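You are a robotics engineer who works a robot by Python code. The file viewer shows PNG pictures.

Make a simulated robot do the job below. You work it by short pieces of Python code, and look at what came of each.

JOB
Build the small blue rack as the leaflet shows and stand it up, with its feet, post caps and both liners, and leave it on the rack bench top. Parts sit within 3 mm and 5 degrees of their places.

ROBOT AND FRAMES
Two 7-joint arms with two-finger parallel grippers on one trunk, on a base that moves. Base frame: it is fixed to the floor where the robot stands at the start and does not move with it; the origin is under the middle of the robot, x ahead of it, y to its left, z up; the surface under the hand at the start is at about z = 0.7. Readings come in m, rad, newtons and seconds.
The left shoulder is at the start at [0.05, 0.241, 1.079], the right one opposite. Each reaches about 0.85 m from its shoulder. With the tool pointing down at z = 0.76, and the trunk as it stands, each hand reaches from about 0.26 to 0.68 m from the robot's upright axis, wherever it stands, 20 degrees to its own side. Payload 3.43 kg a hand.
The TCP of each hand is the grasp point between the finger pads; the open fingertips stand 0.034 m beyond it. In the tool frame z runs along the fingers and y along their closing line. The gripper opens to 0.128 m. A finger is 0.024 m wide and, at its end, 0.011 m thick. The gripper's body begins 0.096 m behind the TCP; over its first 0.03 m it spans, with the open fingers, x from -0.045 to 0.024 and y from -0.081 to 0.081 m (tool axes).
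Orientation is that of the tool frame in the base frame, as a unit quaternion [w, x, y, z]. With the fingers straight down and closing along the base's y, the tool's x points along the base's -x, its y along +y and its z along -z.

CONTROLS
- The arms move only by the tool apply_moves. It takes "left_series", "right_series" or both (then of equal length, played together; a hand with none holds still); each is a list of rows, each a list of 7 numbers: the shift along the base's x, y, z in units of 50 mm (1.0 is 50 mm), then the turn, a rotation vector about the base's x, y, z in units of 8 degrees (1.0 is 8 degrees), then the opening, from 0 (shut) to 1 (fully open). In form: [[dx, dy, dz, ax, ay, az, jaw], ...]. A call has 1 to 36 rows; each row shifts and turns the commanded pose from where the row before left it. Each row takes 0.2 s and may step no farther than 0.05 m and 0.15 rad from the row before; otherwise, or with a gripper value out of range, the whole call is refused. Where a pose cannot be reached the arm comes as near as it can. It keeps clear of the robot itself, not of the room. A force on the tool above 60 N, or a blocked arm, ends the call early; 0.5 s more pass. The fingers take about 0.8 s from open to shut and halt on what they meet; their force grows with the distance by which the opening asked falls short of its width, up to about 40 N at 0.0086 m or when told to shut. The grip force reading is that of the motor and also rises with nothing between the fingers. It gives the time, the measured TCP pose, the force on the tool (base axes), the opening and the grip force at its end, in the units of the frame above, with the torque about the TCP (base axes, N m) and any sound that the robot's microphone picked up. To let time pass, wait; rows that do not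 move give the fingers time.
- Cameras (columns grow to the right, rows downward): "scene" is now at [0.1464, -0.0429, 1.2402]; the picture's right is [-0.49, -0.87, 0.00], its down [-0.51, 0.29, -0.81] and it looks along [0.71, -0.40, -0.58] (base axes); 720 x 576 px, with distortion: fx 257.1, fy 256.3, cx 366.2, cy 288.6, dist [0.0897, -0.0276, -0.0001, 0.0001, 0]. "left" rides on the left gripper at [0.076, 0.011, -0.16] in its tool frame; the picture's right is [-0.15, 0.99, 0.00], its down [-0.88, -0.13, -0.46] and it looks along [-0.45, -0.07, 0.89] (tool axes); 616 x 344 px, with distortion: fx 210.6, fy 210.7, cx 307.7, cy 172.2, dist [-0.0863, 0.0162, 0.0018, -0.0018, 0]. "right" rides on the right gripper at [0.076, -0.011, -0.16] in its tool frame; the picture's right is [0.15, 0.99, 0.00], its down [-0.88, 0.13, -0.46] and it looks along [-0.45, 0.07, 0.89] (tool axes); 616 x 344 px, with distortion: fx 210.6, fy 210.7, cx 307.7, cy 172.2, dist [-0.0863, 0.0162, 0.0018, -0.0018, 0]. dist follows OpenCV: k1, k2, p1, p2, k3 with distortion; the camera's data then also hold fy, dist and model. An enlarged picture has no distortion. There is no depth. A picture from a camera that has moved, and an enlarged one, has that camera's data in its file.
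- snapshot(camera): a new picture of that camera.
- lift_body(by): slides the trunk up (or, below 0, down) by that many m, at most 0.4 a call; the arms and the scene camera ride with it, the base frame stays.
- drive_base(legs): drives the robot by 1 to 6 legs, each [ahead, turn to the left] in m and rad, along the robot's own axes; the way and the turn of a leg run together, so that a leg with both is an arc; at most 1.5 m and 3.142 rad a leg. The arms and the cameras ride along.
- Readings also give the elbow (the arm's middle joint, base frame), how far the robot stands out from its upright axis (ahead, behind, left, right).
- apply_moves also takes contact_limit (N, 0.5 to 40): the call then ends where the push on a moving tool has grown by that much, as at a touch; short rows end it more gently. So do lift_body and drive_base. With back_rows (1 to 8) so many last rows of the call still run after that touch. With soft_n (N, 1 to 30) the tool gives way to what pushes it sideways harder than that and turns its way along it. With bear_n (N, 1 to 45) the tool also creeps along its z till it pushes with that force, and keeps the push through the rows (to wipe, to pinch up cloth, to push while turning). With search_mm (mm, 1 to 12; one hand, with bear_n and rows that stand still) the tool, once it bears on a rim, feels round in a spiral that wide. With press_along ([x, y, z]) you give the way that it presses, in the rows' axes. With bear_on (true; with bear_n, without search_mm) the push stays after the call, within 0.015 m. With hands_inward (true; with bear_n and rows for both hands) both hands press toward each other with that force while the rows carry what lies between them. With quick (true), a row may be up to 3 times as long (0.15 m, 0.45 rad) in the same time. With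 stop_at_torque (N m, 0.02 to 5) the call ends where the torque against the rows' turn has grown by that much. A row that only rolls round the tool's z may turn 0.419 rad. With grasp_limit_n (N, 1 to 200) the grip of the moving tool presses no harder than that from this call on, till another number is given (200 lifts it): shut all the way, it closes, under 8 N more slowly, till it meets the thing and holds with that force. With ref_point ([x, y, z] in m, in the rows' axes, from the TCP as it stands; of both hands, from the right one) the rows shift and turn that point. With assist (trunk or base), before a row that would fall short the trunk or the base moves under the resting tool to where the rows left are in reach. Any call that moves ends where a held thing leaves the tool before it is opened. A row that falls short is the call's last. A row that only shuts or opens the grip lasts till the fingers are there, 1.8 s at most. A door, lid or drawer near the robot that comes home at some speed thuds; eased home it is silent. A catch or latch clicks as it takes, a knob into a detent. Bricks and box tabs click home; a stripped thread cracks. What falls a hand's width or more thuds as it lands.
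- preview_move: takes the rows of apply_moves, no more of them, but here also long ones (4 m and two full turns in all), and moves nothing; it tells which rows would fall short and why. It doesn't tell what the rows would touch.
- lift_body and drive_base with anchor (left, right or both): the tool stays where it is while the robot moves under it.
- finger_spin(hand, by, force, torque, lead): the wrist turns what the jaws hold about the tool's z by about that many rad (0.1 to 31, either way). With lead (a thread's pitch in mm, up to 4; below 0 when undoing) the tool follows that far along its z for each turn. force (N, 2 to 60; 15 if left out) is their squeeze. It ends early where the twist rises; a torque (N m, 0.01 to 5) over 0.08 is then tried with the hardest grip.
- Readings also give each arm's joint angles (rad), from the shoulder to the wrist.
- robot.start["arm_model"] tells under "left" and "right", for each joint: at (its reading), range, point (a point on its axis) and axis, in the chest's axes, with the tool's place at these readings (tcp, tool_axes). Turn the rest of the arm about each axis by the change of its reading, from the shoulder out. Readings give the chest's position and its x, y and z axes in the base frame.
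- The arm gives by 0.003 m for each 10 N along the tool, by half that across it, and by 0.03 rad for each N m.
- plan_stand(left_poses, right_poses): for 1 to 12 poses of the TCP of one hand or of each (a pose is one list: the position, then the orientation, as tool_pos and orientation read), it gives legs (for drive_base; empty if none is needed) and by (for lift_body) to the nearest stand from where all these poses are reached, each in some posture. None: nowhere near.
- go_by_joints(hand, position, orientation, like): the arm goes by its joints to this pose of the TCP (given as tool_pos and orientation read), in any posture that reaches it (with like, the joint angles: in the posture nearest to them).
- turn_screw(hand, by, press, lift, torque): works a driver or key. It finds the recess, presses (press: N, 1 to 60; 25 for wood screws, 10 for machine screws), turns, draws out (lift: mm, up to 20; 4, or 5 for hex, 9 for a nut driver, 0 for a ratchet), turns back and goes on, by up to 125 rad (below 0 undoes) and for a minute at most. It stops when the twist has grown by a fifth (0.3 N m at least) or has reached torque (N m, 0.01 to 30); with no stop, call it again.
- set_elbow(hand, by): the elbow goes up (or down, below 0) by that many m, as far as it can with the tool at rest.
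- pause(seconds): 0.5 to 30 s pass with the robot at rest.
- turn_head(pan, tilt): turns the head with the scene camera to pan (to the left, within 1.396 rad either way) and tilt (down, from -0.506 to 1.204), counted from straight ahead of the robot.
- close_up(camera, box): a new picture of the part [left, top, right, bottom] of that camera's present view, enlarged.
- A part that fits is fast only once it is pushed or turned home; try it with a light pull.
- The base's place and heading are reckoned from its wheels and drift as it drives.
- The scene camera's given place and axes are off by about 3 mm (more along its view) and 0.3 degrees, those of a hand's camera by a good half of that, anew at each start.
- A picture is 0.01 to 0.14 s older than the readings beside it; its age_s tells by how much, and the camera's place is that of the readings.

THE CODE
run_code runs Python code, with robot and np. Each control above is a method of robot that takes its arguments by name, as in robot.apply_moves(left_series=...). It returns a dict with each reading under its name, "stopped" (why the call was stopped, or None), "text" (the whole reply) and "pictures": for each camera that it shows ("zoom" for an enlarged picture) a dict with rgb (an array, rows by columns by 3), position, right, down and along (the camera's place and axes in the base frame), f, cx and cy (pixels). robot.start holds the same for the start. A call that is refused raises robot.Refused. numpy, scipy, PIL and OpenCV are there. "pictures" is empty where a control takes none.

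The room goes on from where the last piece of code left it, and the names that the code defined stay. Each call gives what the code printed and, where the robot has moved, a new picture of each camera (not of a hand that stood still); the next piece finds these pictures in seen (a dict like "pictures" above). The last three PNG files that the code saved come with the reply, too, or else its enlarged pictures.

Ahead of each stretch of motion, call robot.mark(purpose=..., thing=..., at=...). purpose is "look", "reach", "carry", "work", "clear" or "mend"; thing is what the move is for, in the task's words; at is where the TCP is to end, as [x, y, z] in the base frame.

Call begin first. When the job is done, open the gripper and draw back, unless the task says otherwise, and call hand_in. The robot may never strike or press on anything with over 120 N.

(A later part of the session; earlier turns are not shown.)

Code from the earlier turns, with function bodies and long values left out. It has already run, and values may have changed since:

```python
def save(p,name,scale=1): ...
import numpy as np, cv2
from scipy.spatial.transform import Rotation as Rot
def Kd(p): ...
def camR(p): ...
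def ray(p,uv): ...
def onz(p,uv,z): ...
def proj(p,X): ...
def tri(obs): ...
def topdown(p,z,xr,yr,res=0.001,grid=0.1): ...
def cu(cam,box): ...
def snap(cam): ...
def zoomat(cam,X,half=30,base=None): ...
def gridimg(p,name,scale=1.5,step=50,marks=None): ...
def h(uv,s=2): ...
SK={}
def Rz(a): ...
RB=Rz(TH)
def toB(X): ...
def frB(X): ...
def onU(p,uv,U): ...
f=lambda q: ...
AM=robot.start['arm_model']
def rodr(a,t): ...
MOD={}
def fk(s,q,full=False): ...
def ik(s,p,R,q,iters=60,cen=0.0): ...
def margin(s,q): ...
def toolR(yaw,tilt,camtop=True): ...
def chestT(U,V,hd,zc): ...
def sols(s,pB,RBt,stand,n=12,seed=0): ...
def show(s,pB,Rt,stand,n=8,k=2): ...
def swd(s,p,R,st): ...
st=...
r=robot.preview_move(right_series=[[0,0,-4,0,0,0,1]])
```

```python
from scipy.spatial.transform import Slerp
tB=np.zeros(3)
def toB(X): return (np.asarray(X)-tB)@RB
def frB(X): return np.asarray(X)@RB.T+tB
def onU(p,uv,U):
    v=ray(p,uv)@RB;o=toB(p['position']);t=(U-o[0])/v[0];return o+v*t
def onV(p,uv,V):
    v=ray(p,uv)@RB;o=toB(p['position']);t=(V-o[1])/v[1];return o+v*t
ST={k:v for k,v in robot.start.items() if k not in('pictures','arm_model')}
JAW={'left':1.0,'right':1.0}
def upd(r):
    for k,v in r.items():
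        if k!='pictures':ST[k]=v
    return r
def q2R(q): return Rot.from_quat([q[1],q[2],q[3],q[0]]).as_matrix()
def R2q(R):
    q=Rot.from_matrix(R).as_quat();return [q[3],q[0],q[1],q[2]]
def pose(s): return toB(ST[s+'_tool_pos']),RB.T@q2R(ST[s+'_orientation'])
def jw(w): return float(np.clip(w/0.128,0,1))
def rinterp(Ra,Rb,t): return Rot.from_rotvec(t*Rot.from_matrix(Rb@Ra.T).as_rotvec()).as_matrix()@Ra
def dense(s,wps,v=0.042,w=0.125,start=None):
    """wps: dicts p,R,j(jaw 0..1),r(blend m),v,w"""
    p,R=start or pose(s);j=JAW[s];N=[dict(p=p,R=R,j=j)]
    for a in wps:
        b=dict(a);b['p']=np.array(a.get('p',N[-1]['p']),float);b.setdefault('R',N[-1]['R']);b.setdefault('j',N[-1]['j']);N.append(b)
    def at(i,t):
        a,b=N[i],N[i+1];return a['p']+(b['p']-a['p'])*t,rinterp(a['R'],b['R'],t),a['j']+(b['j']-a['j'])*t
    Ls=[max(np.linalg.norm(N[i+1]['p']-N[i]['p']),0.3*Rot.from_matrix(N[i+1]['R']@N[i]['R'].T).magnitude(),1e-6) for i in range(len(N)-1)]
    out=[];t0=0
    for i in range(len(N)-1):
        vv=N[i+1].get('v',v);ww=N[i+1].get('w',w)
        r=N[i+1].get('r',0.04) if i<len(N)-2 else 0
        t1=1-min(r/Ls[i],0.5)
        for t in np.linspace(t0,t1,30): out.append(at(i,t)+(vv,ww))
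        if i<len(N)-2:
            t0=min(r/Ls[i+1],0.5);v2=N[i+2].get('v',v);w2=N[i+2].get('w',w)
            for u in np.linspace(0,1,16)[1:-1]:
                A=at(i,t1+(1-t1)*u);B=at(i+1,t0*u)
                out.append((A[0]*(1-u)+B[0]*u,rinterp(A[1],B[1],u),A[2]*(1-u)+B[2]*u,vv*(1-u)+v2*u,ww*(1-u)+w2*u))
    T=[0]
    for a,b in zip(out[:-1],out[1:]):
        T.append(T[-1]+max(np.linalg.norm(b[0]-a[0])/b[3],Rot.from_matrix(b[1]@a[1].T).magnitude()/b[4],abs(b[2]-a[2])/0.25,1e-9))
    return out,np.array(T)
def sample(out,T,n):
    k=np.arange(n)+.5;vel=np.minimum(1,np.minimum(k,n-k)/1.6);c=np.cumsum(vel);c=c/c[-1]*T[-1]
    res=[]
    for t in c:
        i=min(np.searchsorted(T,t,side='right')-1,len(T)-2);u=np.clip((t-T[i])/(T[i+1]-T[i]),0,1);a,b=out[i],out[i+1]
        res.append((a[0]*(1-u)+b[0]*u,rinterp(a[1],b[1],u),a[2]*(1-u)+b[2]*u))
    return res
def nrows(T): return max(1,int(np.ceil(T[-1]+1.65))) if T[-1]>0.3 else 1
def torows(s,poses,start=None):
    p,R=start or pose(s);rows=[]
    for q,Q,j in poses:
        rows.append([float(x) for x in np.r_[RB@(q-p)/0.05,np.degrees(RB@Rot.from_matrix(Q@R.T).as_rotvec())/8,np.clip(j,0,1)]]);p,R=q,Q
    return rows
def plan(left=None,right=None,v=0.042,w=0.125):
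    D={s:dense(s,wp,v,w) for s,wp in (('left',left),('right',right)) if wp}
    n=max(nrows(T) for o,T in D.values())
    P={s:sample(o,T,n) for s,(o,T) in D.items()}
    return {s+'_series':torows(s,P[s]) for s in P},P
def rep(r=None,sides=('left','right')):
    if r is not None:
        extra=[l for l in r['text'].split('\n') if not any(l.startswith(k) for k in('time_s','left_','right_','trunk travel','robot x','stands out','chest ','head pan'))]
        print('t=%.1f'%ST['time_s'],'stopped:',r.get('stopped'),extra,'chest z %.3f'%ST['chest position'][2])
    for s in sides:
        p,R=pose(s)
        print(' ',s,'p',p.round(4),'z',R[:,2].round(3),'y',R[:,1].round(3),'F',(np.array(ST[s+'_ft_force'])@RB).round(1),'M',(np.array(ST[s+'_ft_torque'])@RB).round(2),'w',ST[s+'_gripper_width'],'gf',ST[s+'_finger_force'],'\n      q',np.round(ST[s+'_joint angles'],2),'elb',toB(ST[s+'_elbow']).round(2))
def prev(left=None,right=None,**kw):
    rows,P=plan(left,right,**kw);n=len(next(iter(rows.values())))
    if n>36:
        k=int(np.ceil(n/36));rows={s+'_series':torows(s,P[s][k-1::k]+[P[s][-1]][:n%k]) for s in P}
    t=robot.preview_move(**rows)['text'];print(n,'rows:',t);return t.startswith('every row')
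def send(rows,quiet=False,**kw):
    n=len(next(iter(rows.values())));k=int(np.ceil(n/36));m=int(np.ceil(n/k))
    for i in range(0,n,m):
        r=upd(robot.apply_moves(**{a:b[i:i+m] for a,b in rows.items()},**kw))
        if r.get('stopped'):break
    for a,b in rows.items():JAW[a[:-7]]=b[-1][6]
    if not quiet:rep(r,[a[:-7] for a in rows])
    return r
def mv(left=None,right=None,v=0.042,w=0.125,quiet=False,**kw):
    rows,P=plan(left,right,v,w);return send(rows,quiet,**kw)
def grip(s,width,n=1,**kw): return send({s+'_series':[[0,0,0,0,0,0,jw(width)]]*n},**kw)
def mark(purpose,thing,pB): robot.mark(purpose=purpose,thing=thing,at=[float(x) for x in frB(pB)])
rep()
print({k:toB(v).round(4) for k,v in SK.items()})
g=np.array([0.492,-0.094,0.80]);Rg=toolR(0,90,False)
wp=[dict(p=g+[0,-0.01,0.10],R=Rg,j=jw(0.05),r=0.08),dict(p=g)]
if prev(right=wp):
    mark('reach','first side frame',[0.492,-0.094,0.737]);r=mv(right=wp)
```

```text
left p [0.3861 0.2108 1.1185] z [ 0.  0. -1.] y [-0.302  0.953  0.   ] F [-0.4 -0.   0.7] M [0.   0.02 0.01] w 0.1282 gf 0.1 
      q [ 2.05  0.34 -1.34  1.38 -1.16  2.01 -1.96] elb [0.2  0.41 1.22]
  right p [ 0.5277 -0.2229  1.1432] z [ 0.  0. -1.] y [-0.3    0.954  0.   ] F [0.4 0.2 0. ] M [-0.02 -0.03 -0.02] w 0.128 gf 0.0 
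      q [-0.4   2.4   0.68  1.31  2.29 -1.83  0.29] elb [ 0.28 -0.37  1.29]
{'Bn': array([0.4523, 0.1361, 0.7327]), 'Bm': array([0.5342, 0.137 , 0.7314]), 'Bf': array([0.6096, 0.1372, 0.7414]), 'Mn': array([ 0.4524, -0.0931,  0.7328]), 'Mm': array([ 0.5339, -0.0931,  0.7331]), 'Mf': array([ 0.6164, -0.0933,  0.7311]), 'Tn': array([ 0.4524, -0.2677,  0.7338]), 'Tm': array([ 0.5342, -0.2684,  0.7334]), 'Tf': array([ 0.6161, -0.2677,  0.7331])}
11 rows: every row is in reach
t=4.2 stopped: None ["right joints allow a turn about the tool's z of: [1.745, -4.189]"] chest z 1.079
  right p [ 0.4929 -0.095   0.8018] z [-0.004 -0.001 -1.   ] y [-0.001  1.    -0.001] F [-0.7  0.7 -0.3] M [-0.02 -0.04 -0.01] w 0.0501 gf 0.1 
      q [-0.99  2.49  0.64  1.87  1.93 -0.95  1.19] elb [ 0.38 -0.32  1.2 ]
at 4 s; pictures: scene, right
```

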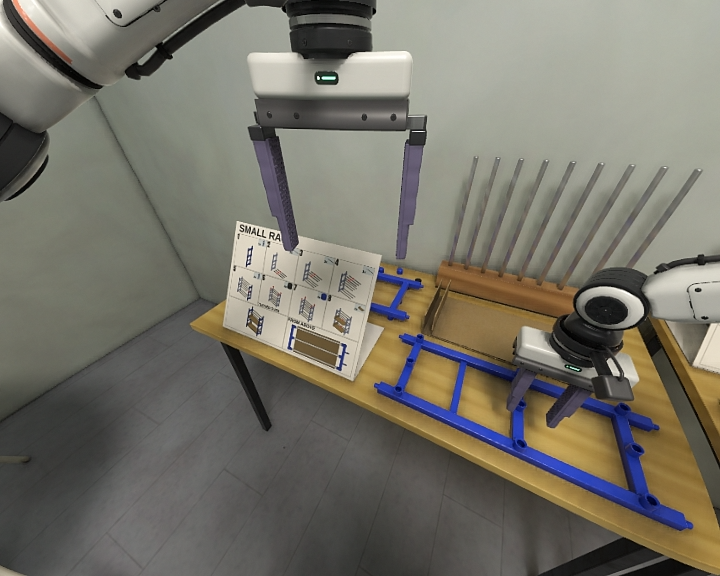

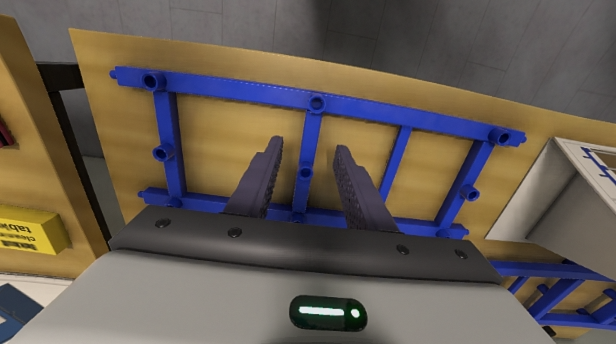

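```python
R1a=cu('right',[100,55,340,230]);gridimg(R1a,'a.png',2,0,marks=list(SK.values()))
R1b=cu('right',[290,70,540,245]);gridimg(R1b,'b.png',2,0,marks=list(SK.values()))
R1c=cu('right',[470,240,616,344]);gridimg(R1c,'c.png',2,0)
POSE_R1=pose('right')
```

```text
at 4 s; pictures: a.png, b.png, c.png
```

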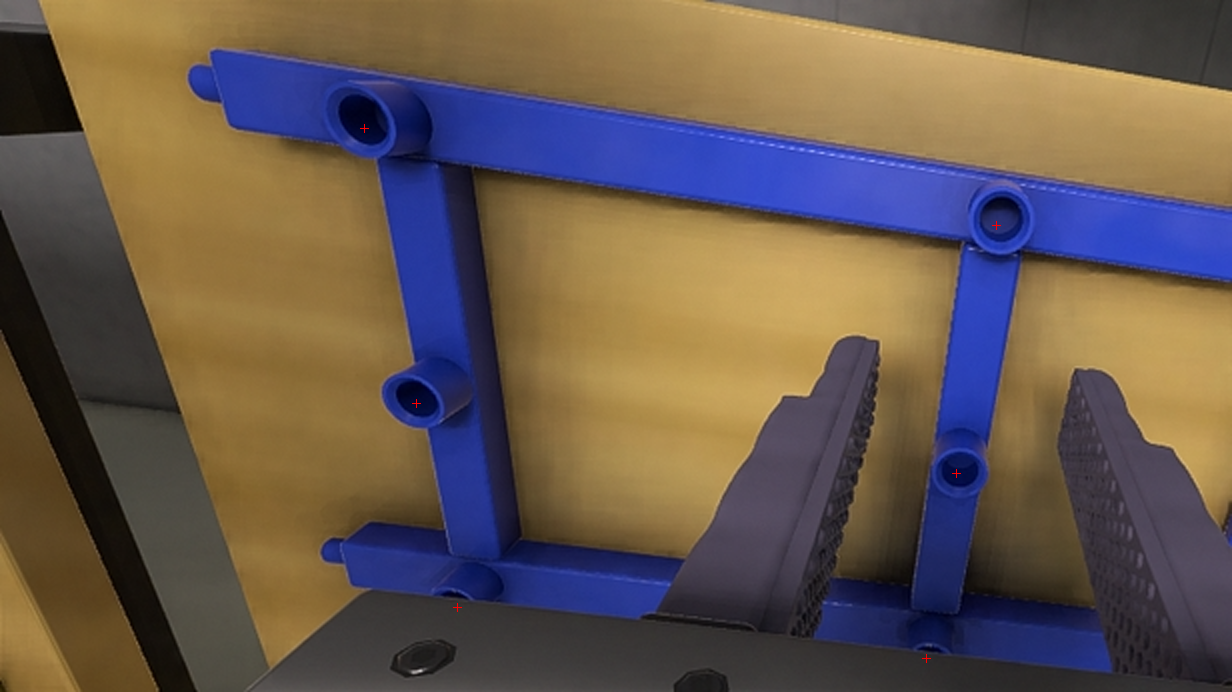

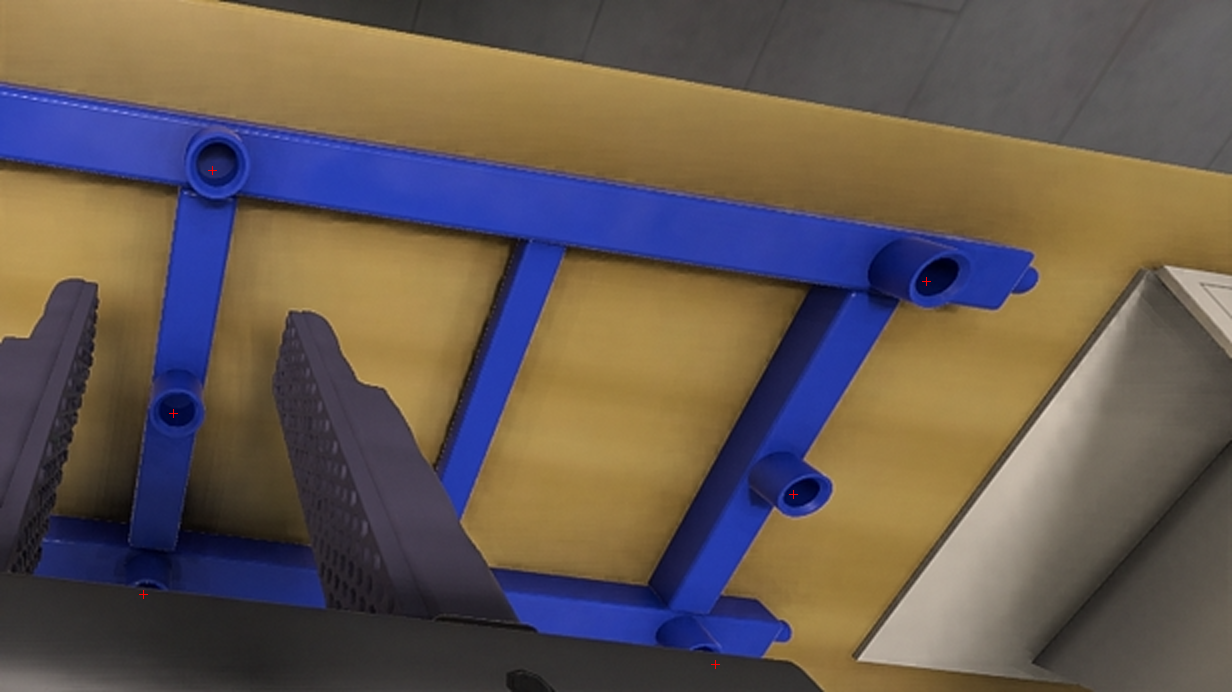

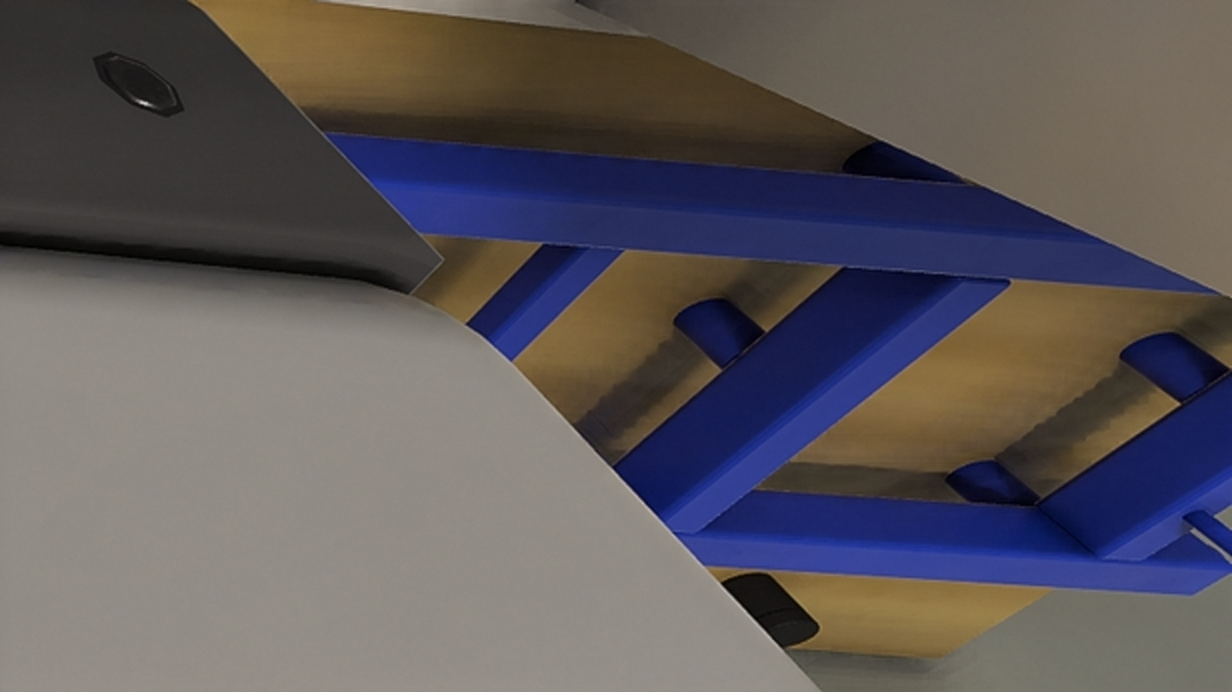

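```python
CAL=[]  # calibration observations
g=np.array([0.492,-0.0935,0.746])
r=mv(right=[dict(p=g,R=Rg,j=jw(0.036))],v=0.03)
r=send({'right_series':[[0,0,-0.08,0,0,0,jw(0.036)]]*5},contact_limit=2.5)
```

```text
t=5.7 stopped: None ["right joints allow a turn about the tool's z of: [1.745, -4.189]"] chest z 1.079
  right p [ 0.4929 -0.0947  0.7459] z [ 0.001  0.004 -1.   ] y [-0.001  1.     0.004] F [-0.6 -0.4 -0.1] M [-0.03  0.02 -0.02] w 0.0414 gf 0.2 
      q [-1.11  2.53  0.6   1.84  1.83 -0.83  1.24] elb [ 0.4  -0.3   1.18]
t=7.2 stopped: stopped in row 5 (right hand): the force on the tool changed by as much as was asked; the commanded pose now lies on the row's line, as far along as the tool got ["right joints allow a turn about the tool's z of: [1.745, -4.189]", "stopped in row 5 (right hand): the force on the tool changed by as much as was asked; the commanded pose now lies on the row's line, as far along as the tool got"] chest z 1.079
  right p [ 0.4919 -0.0926  0.7344] z [ 0.001  0.004 -1.   ] y [-0.001  1.     0.004] F [ 0.2 -1.3  0.6] M [-0.03  0.01  0.04] w 0.0362 gf 0.1 
      q [-1.14  2.55  0.59  1.82  1.82 -0.8   1.25] elb [ 0.41 -0.3   1.17]
at 7 s; pictures: scene, right
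```

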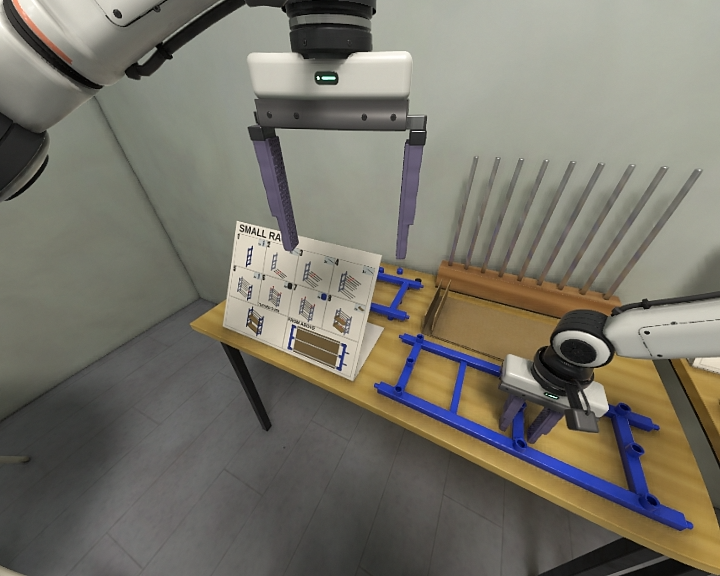

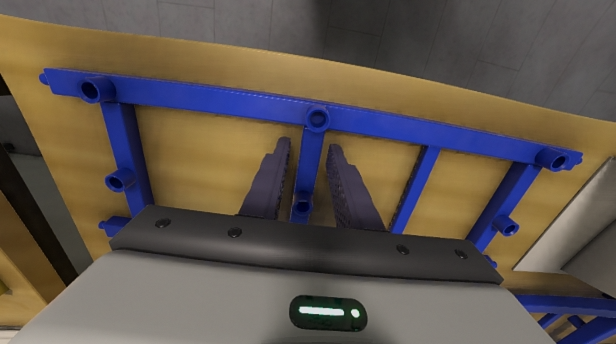

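```python
r=send({'right_series':[[0,0,0.05,0,0,0,jw(0.03)],[0,0,0,0,0,0,0]]})
R2=snap('right');POSE_R2=pose('right')
p0,R0g=pose('right')
Y=lambda d: Rz(np.radians(d))@toolR(0,90,False)
wp=[dict(p=p0+[0.01,0,0.10],r=0.04),dict(p=[0.55,-0.10,0.85],R=Y(60),r=0.02),dict(p=[0.57,-0.09,0.85],R=Y(120),r=0.02),dict(p=[0.591,-0.05,0.83],R=Y(180),r=0.05),dict(p=[0.591,-0.05,0.748],v=0.025)]
print(prev(right=wp,w=0.14))
```

```text
t=7.9 stopped: None ["right joints allow a turn about the tool's z of: [1.745, -4.189]"] chest z 1.079
  right p [ 0.4918 -0.0932  0.7355] z [ 0.003  0.005 -1.   ] y [-0.001  1.     0.005] F [0.4 0.1 0.3] M [0.04 0.   0.01] w 0.0184 gf 39.7 
      q [-1.14  2.55  0.59  1.83  1.82 -0.8   1.26] elb [ 0.41 -0.3   1.18]
29 rows: right hand would fall short: row 24, 25, 26, 27, 28 (row 24: joint 1, 2 at its end (1 is at the shoulder); short by 0.008 m and 0.14 rad; another posture of the arm reaches the last pose; with assist the robot looks for a place from which the rows are in reach)
False
at 8 s; pictures: scene, right
```

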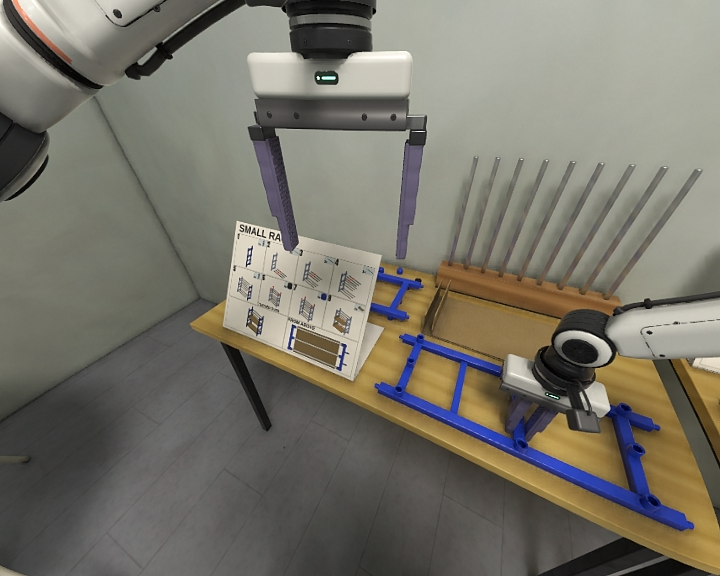

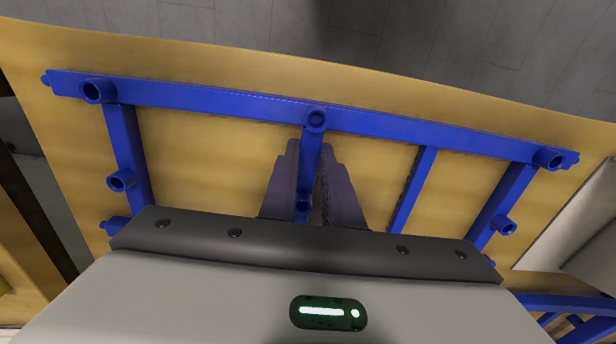

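```python
for V,zf in ((-0.05,0.84),(-0.05,0.80),(-0.07,0.735),(-0.09,0.735)):
    wp=[dict(p=p0+[0.01,0,0.10],r=0.04),dict(p=[0.55,-0.10,0.85],R=Y(60),r=0.02),dict(p=[0.57,-0.09,0.85],R=Y(120),r=0.02),dict(p=[0.591,V,0.845],R=Y(180),r=0.05),dict(p=[0.591,V,zf],v=0.025)]
    print(V,zf);prev(right=wp,w=0.14)
```

```text
-0.05 0.84
27 rows: right hand would fall short: row 25, 26 (row 25: joint 1, 2 at its end (1 is at the shoulder); short by 0.008 m and 0.14 rad; another posture of the arm reaches the last pose; with assist the robot looks for a place from which the rows are in reach)
-0.05 0.8
28 rows: right hand would fall short: row 24, 25, 26, 27 (row 24: joint 1, 2 at its end (1 is at the shoulder); short by 0.004 m and 0.07 rad; another posture of the arm reaches the last pose; with assist the robot looks for a place from which the rows are in reach)
-0.07 0.735
30 rows: right hand would fall short: row 26, 27, 28, 29 (row 26: joint 1, 2 at its end (1 is at the shoulder); short by 0.019 m and 0.052 rad; another posture of the arm reaches the last pose; with assist the robot looks for a place from which the rows are in reach)
-0.09 0.735
30 rows: right hand would fall short: row 27, 28, 29 (row 27: joint 1, 2 at its end (1 is at the shoulder); short by 0.015 m and 0.0 rad; another posture of the arm reaches the last pose; with assist the robot looks for a place from which the rows are in reach)
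at 8 s; pictures: scene
```

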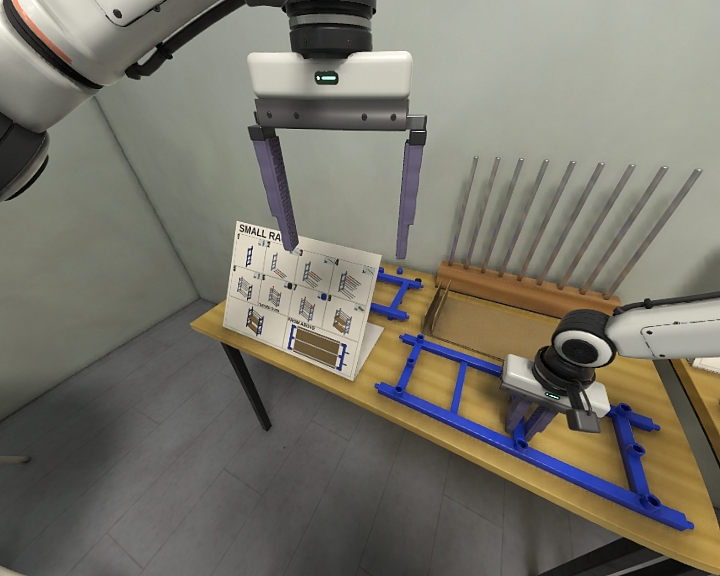

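```python
wp=[dict(p=p0+[0.01,0,0.095],r=0.04),dict(p=[0.56,-0.13,0.845],R=Y(55),r=0.03),dict(p=[0.56,-0.13,0.845],R=Y(115),r=0.03),dict(p=[0.487,-0.085,0.80],R=Y(180))]
ok=prev(right=wp+[dict(p=[0.487,-0.085,0.735])],w=0.14)
if ok:
    mark('carry','first side frame',[0.591,-0.05,0.736])
    r=mv(right=wp,w=0.14)
```

```text
28 rows: every row is in reach
t=13.6 stopped: None ["right joints allow a turn about the tool's z of: [4.887, -1.047]"] chest z 1.079
  right p [ 0.4873 -0.0833  0.8006] z [-0.002  0.002 -1.   ] y [-0.005 -1.    -0.002] F [-0.2 -0.1 -2. ] M [ 0.06 -0.01  0.02] w 0.0184 gf 39.9 
      q [-1.11  2.42  0.82  1.87  1.8  -1.08 -1.87] elb [ 0.39 -0.33  1.18]
at 14 s; pictures: scene, right
```

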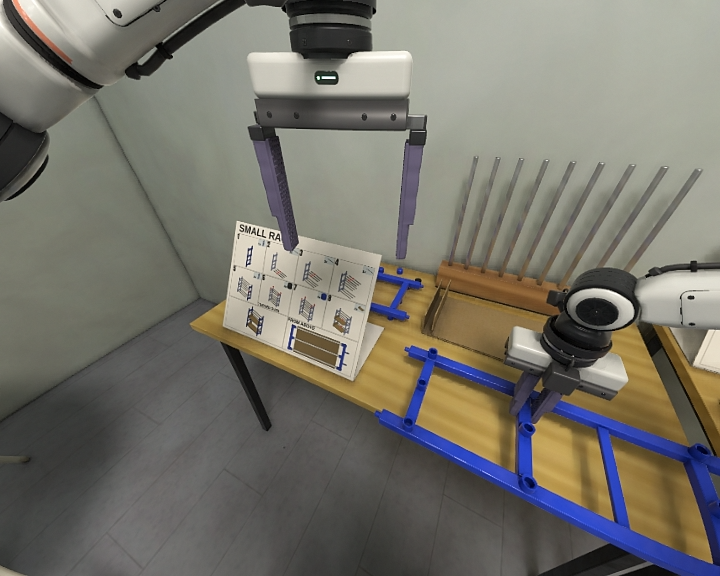

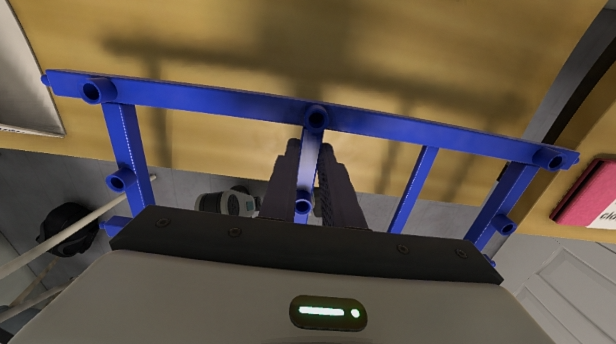

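```python
r=upd(robot.drive_base(legs=[[0.108,0]]));rep(r);print(ST['robot x, y, heading'],ST['stands out'])
```

```text
t=15.0 stopped: None [] chest z 1.078
  left p [0.4868 0.2444 1.1186] z [ 0.  0. -1.] y [-0.303  0.953  0.   ] F [0.3 0.8 0.4] M [-0.03  0.03 -0.02] w 0.1282 gf 0.0 
      q [ 2.05  0.34 -1.35  1.38 -1.17  2.01 -1.96] elb [0.3  0.43 1.22]
  right p [ 0.5885 -0.049   0.7993] z [-0.003  0.004 -1.   ] y [-0.003 -1.    -0.004] F [ 0.4 -0.1 -2.2] M [ 0.04 -0.06  0.01] w 0.0184 gf 40.0 
      q [-1.11  2.42  0.82  1.88  1.8  -1.08 -1.87] elb [ 0.49 -0.3   1.17]
[0.1025, 0.0024, 0.005] [0.539, 0.28, 0.394, 0.509]
at 15 s; pictures: scene, right, left
```

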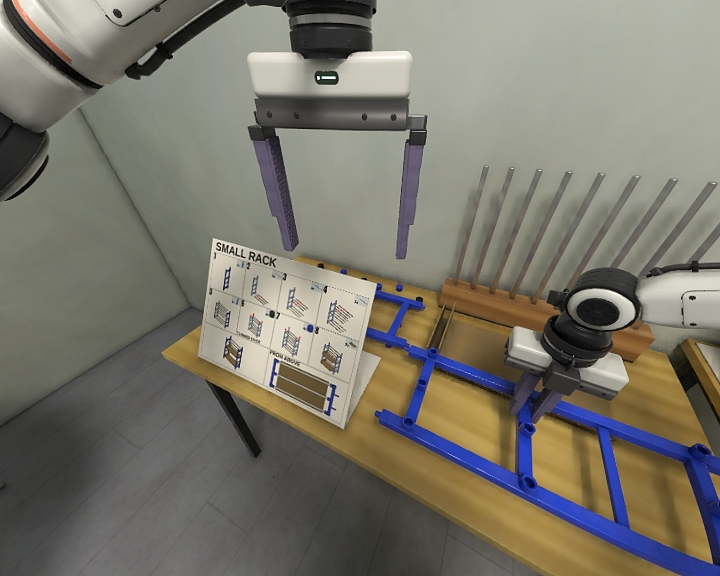

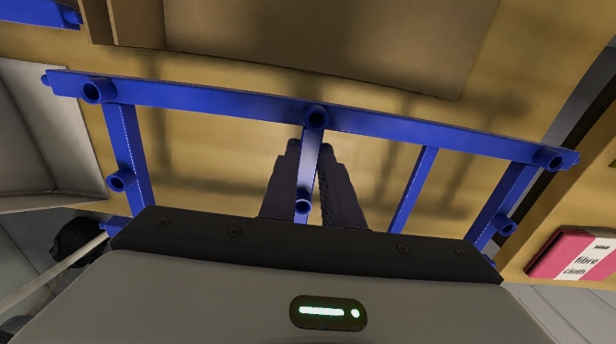

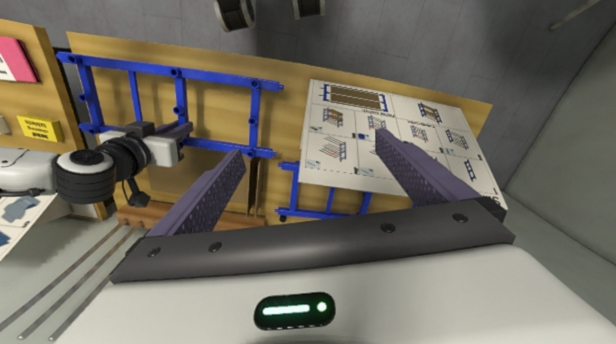

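```python
r=mv(right=[dict(p=[0.589,-0.05,0.742],R=Y(180))],v=0.025,quiet=True)
r=send({'right_series':[[0,0,-0.1,0,0,0,0]]*2},contact_limit=3)
ZC=cu('scene',[300,240,440,340]);gridimg(ZC,'a.png',2,0)
```

```text
t=17.9 stopped: stopped in row 2 (right hand): the force on the tool changed by as much as was asked; the commanded pose now lies on the row's line, as far along as the tool got ["right joints allow a turn about the tool's z of: [4.712, -1.047]", "stopped in row 2 (right hand): the force on the tool changed by as much as was asked; the commanded pose now lies on the row's line, as far along as the tool got"] chest z 1.079
  right p [ 0.5866 -0.0516  0.7356] z [-0.002 -0.002 -1.   ] y [-0.001 -1.     0.002] F [ 0.2  0.3 -1.4] M [ 0.05 -0.06  0.01] w 0.0184 gf 40.3 
      q [-1.16  2.55  0.63  1.83  1.8  -0.83 -1.84] elb [ 0.51 -0.27  1.17]
at 18 s; pictures: scene, right, a.png
```

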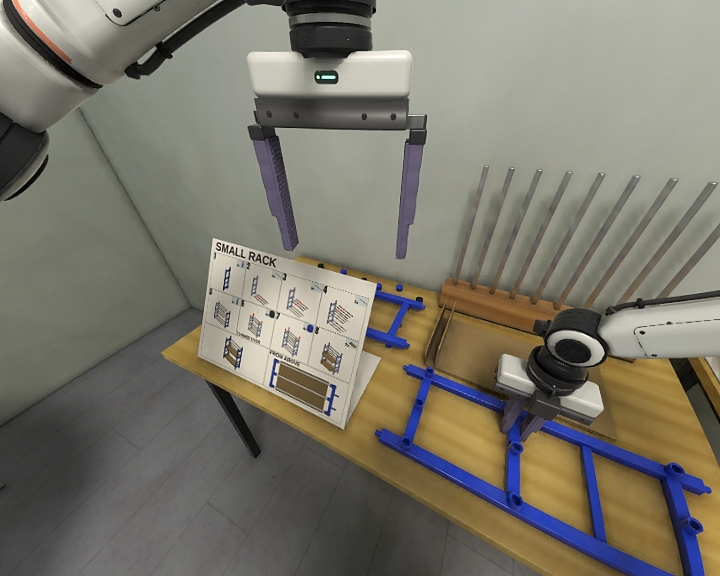

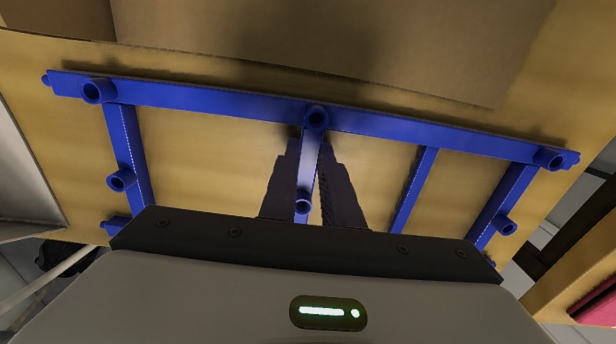

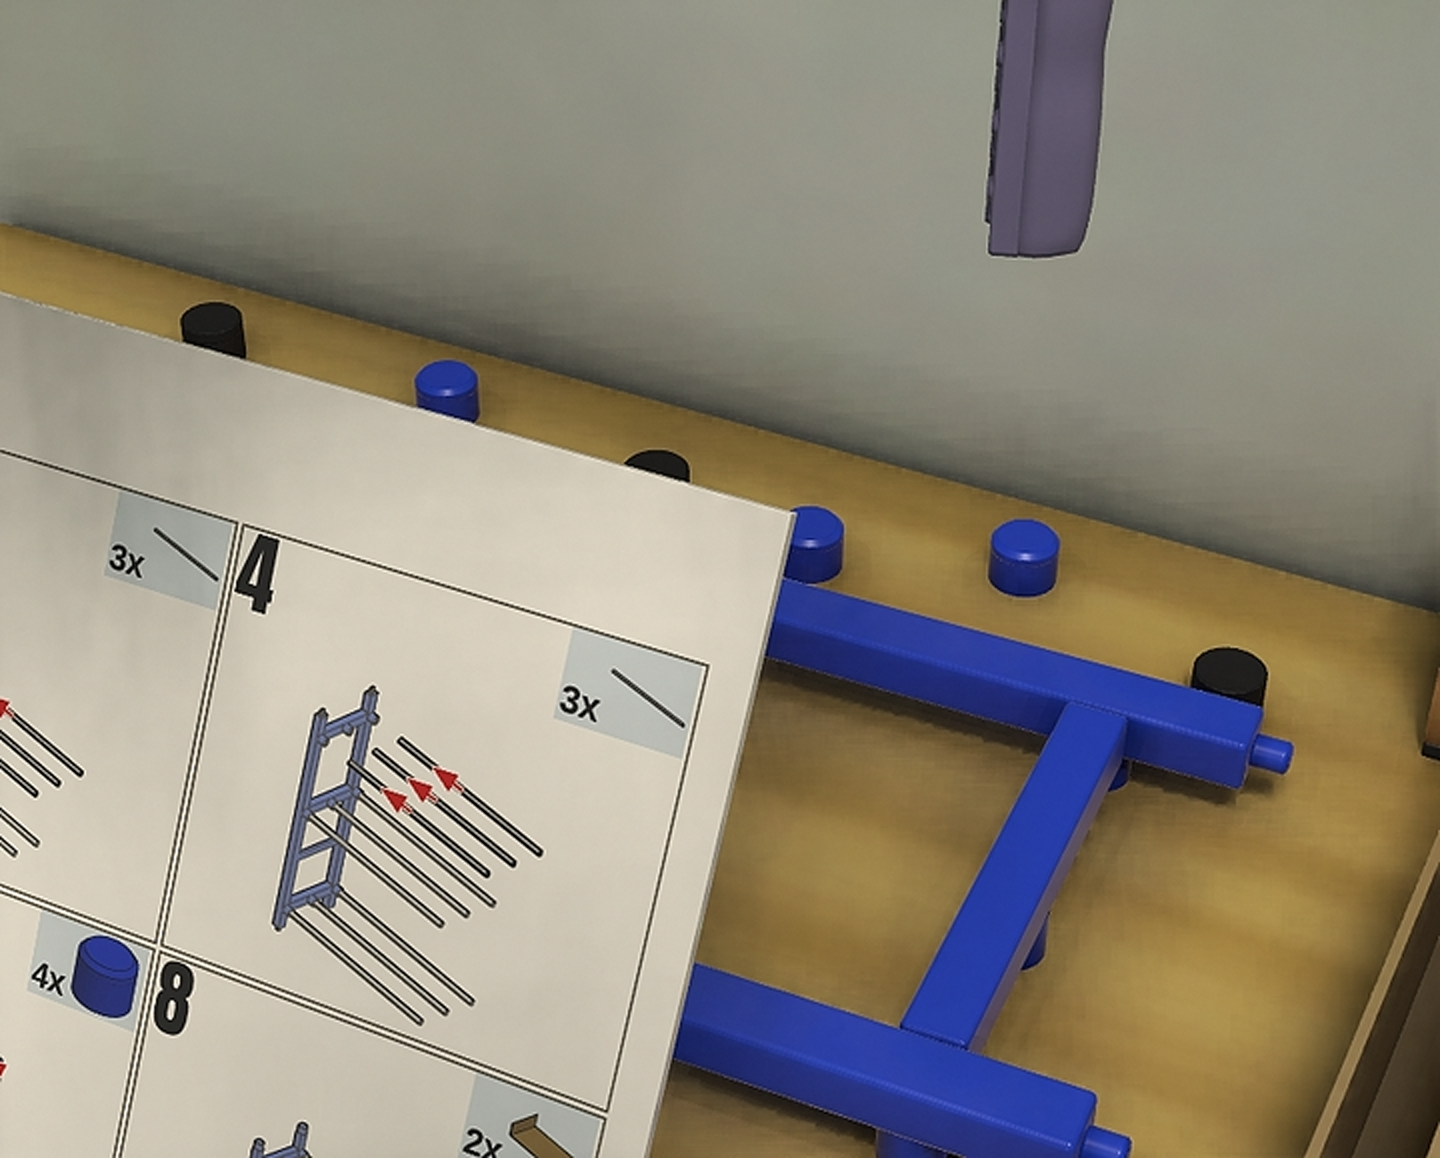

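```python
def chest():
    A=np.array(ST['chest axes']).T
    return toB(ST['chest position']),RB.T@A
c,Rc=chest();print(c,np.degrees(np.arctan2(Rc[1,0],Rc[0,0])))
qn=np.array(ST['right_joint angles'])
st=(0.122,0.035,-11,1.079);c2,Rc2=chestT(*st)
for lift in ([0.57,-0.10,0.90],[0.52,-0.15,0.98]):
  q1,e=ik('right',Rc.T@(np.array(lift)-c),Rc.T@Y(180),qn);print('lifted',q1.round(2),e,'after turn',Rc2@fk('right',q1)[0]+c2)
  for tgt in ([0.83,-0.267,1.03],):
    for q,m,el in sols('right',tgt,toolR(0,20),st,14):
        P=np.array([Rc2@fk('right',q1+(q-q1)*t)[0]+c2 for t in np.linspace(0,1,11)])
        d=P[-1]-P[0];d/=np.linalg.norm(d);dev=np.linalg.norm(np.cross(P-P[0],d),axis=1).max()
        print('  q',q.round(2),'m %.2f'%m,el.round(2),'dev %.2f'%dev,'min',P.min(0).round(2),'max',P.max(0).round(2))
```

```text
[0.101  0.0319 1.0788] 17.71042776338629
lifted [-0.69  2.3   0.66  2.    2.02 -1.2  -2.01] 2.3335973234444792e-11 after turn [ 0.47   -0.306   0.9002]
  q [ 1.74  0.62 -1.74  1.43  0.67 -0.66 -1.97] m 0.83 [ 0.35 -0.42  1.12] dev 0.27 min [ 0.47 -0.57  0.85] max [ 0.83 -0.27  1.03]
  q [ 1.46  0.6  -1.29  1.43 -2.53  0.81  0.88] m 0.33 [ 0.35 -0.42  1.05] dev 0.37 min [ 0.47 -0.63  0.9 ] max [ 0.83 -0.27  1.1 ]
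  q [ 0.97 -0.32  0.28  1.43 -0.07 -1.15  2.75] m 0.08 [ 0.39 -0.17  0.93] dev 0.35 min [ 0.47 -0.64  0.89] max [ 0.83 -0.27  1.03]
lifted [-0.33  2.11  0.61  2.13  2.11 -1.48 -2.04] 8.114049014362563e-12 after turn [ 0.4021 -0.3259  0.9802]
  q [ 1.74  0.62 -1.74  1.43  0.67 -0.66 -1.97] m 0.83 [ 0.35 -0.42  1.12] dev 0.21 min [ 0.4  -0.5   0.89] max [ 0.83 -0.27  1.03]
  q [ 1.46  0.6  -1.29  1.43 -2.53  0.81  0.88] m 0.33 [ 0.35 -0.42  1.05] dev 0.34 min [ 0.4  -0.61  0.98] max [ 0.83 -0.26  1.17]
  q [ 0.97 -0.32  0.28  1.43 -0.07 -1.15  2.75] m 0.08 [ 0.39 -0.17  0.93] dev 0.28 min [ 0.4  -0.59  0.94] max [ 0.83 -0.27  1.03]
at 18 s; pictures: none, as the robot has not moved
```

```python
def simq(s,poses,cen=0.03,stand=None,q=None):
    c,Rc=stand or chest();q=np.array(ST[s+'_joint angles']) if q is None else q;Q=[];E=[]
    for p,R,j in poses:
        q,e=ik(s,Rc.T@(p-c),Rc.T@R,q,12,cen);Q.append(q);E.append(e)
    return np.array(Q),np.array(E)
def pre(p,R,st):  # pose that becomes (p,R) once the base stands at st
    c,Rc=chest();c2,Rc2=chestT(*st);c2[2]=c[2];M=Rc@Rc2.T
    return M@(np.array(p)-c2)+c,M@R
pl,Rl=pre([0.56,0.20,1.06],toolR(-70,25),st)
pL,RL=pose('left')
pm,Rm=pre([0.56,0.12,1.08],toolR(-95,65),st)
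for name,mid in (('direct',[]),('mid',[dict(p=pm,R=Rm)])):
    wl=mid+[dict(p=pl,R=Rl)]
    rows,P=plan(left=wl);Q,E=simq('left',P['left']);print(name,Q[::4].round(2),Q[-1].round(2),E.max());prev(left=wl)
```

```text
direct [[ 2.06  0.36 -1.37  1.38 -1.14  1.99 -1.94]
 [ 2.02  0.62 -1.4   1.51 -0.96  1.8  -1.63]
 [ 1.96  0.92 -1.4   1.68 -0.85  1.58 -1.35]
 [ 1.88  1.24 -1.41  1.88 -0.79  1.32 -1.1 ]
 [ 1.8   1.55 -1.43  2.08 -0.76  1.04 -0.84]] [ 1.76  1.71 -1.44  2.19 -0.77  0.87 -0.68] 2.6155821896812544e-16
20 rows: every row is in reach
mid [[ 2.06  0.35 -1.37  1.38 -1.14  1.99 -1.93]
 [ 2.09  0.5  -1.47  1.45 -1.    1.87 -1.53]
 [ 2.12  0.67 -1.55  1.57 -0.92  1.73 -1.13]
 [ 2.15  0.85 -1.61  1.72 -0.89  1.58 -0.71]
 [ 2.1   1.22 -1.59  1.96 -0.91  1.31 -0.5 ]
 [ 1.95  1.68 -1.6   2.18 -0.82  0.92 -0.64]] [ 1.94  1.71 -1.61  2.19 -0.8   0.89 -0.66] 2.0823541496950537e-16
22 rows: every row is in reach
at 18 s; pictures: scene
```

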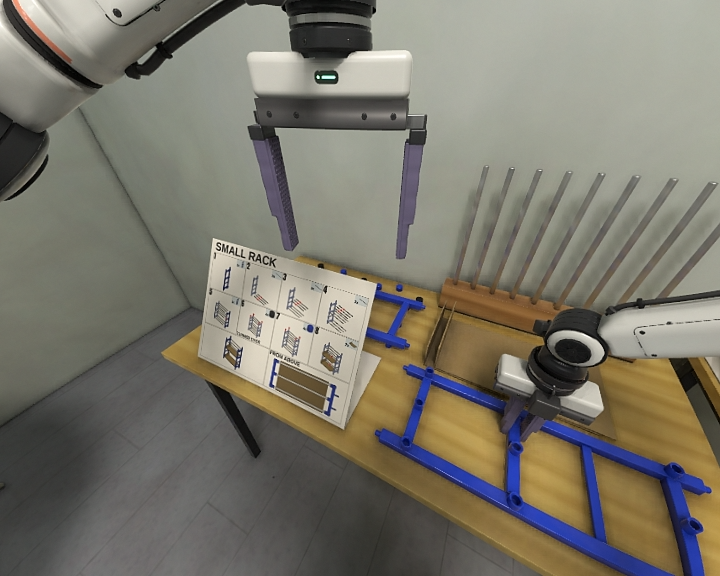

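```python
pl,Rl=pre([0.61,0.19,1.06],toolR(-70,25),st)
mark('clear','first side frame',[0.52,-0.15,0.99])
grip('right',0.036,quiet=True)
p0,_=pose('right')
r=mv(left=[dict(p=pl,R=Rl,j=jw(0.06))],right=[dict(p=p0+[0,0,0.07],r=0.03),dict(p=[0.51,-0.17,1.0])])
mark('reach','rod',[0.83,-0.267,1.03])
r=upd(robot.drive_base(legs=[[0.022,-0.50]]));rep(r);c,Rc=chest();print(c,np.degrees(np.arctan2(Rc[1,0],Rc[0,0])),ST['stands out'])
```

```text
t=24.3 stopped: None ["left joints allow a turn about the tool's z of: [2.269, -3.665]", "right joints allow a turn about the tool's z of: [5.411, -1.047]"] chest z 1.079
  left p [0.4549 0.4028 1.06  ] z [ 0.68  -0.598 -0.424] y [-0.66  -0.751  0.001] F [-0.1  0.6 -0.7] M [ 0.03 -0.01  0.01] w 0.0597 gf 0.0 
      q [ 1.79  1.55 -1.52  2.04 -0.78  0.86 -0.71] elb [0.01 0.58 1.08]
  right p [ 0.5123 -0.1679  1.0012] z [-0.002 -0.002 -1.   ] y [-0.001 -1.     0.002] F [-0.1 -0.1 -0.8] M [-0.02 -0.03 -0.02] w 0.0364 gf 0.1 
      q [-0.29  2.03  0.66  2.13  2.12 -1.6  -2.05] elb [ 0.36 -0.43  1.21]
t=26.4 stopped: None [] chest z 1.080
  left p [0.6125 0.1842 1.0595] z [ 0.296 -0.856 -0.424] y [-0.945 -0.328  0.003] F [-0.  -0.3 -0.4] M [-0.01 -0.03  0.  ] w 0.0597 gf 0.1 
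      q [ 1.78  1.55 -1.51  2.04 -0.78  0.86 -0.71] elb [0.31 0.56 1.09]
  right p [ 0.3825 -0.3427  1.0002] z [-0.002 -0.002 -1.   ] y [-0.496 -0.868  0.003] F [-0.2  0.4  0.7] M [ 0.04  0.02 -0.01] w 0.0364 gf 0.1 
      q [-0.28  2.03  0.66  2.13  2.12 -1.61 -2.05] elb [ 0.12 -0.49  1.22]
[0.1225 0.0343 1.0798] -11.837404732618774 [0.503, 0.28, 0.61, 0.587]
at 26 s; pictures: scene, right, left
```

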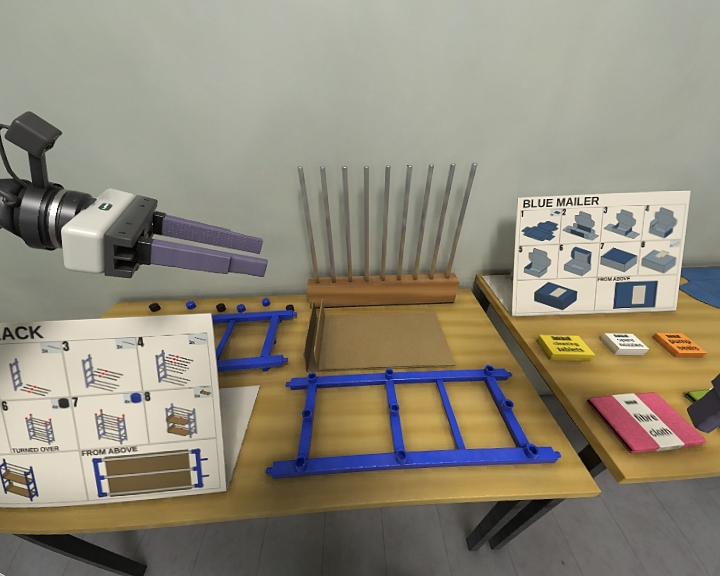

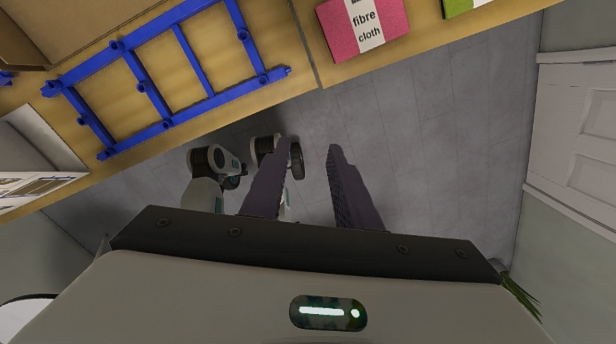

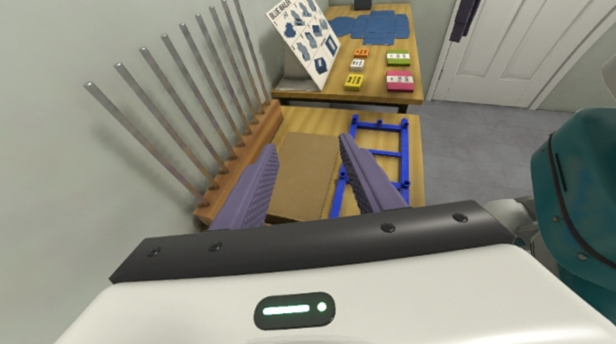

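```python
Z3S=cu('scene',[260,340,570,500]);gridimg(Z3S,'a.png',2,0)
Z3R=cu('right',[30,0,300,170]);gridimg(Z3R,'b.png',2,0)
Z3L=cu('left',[300,105,440,205]);gridimg(Z3L,'c.png',2,0)
```

```text
at 26 s; pictures: a.png, b.png, c.png
```

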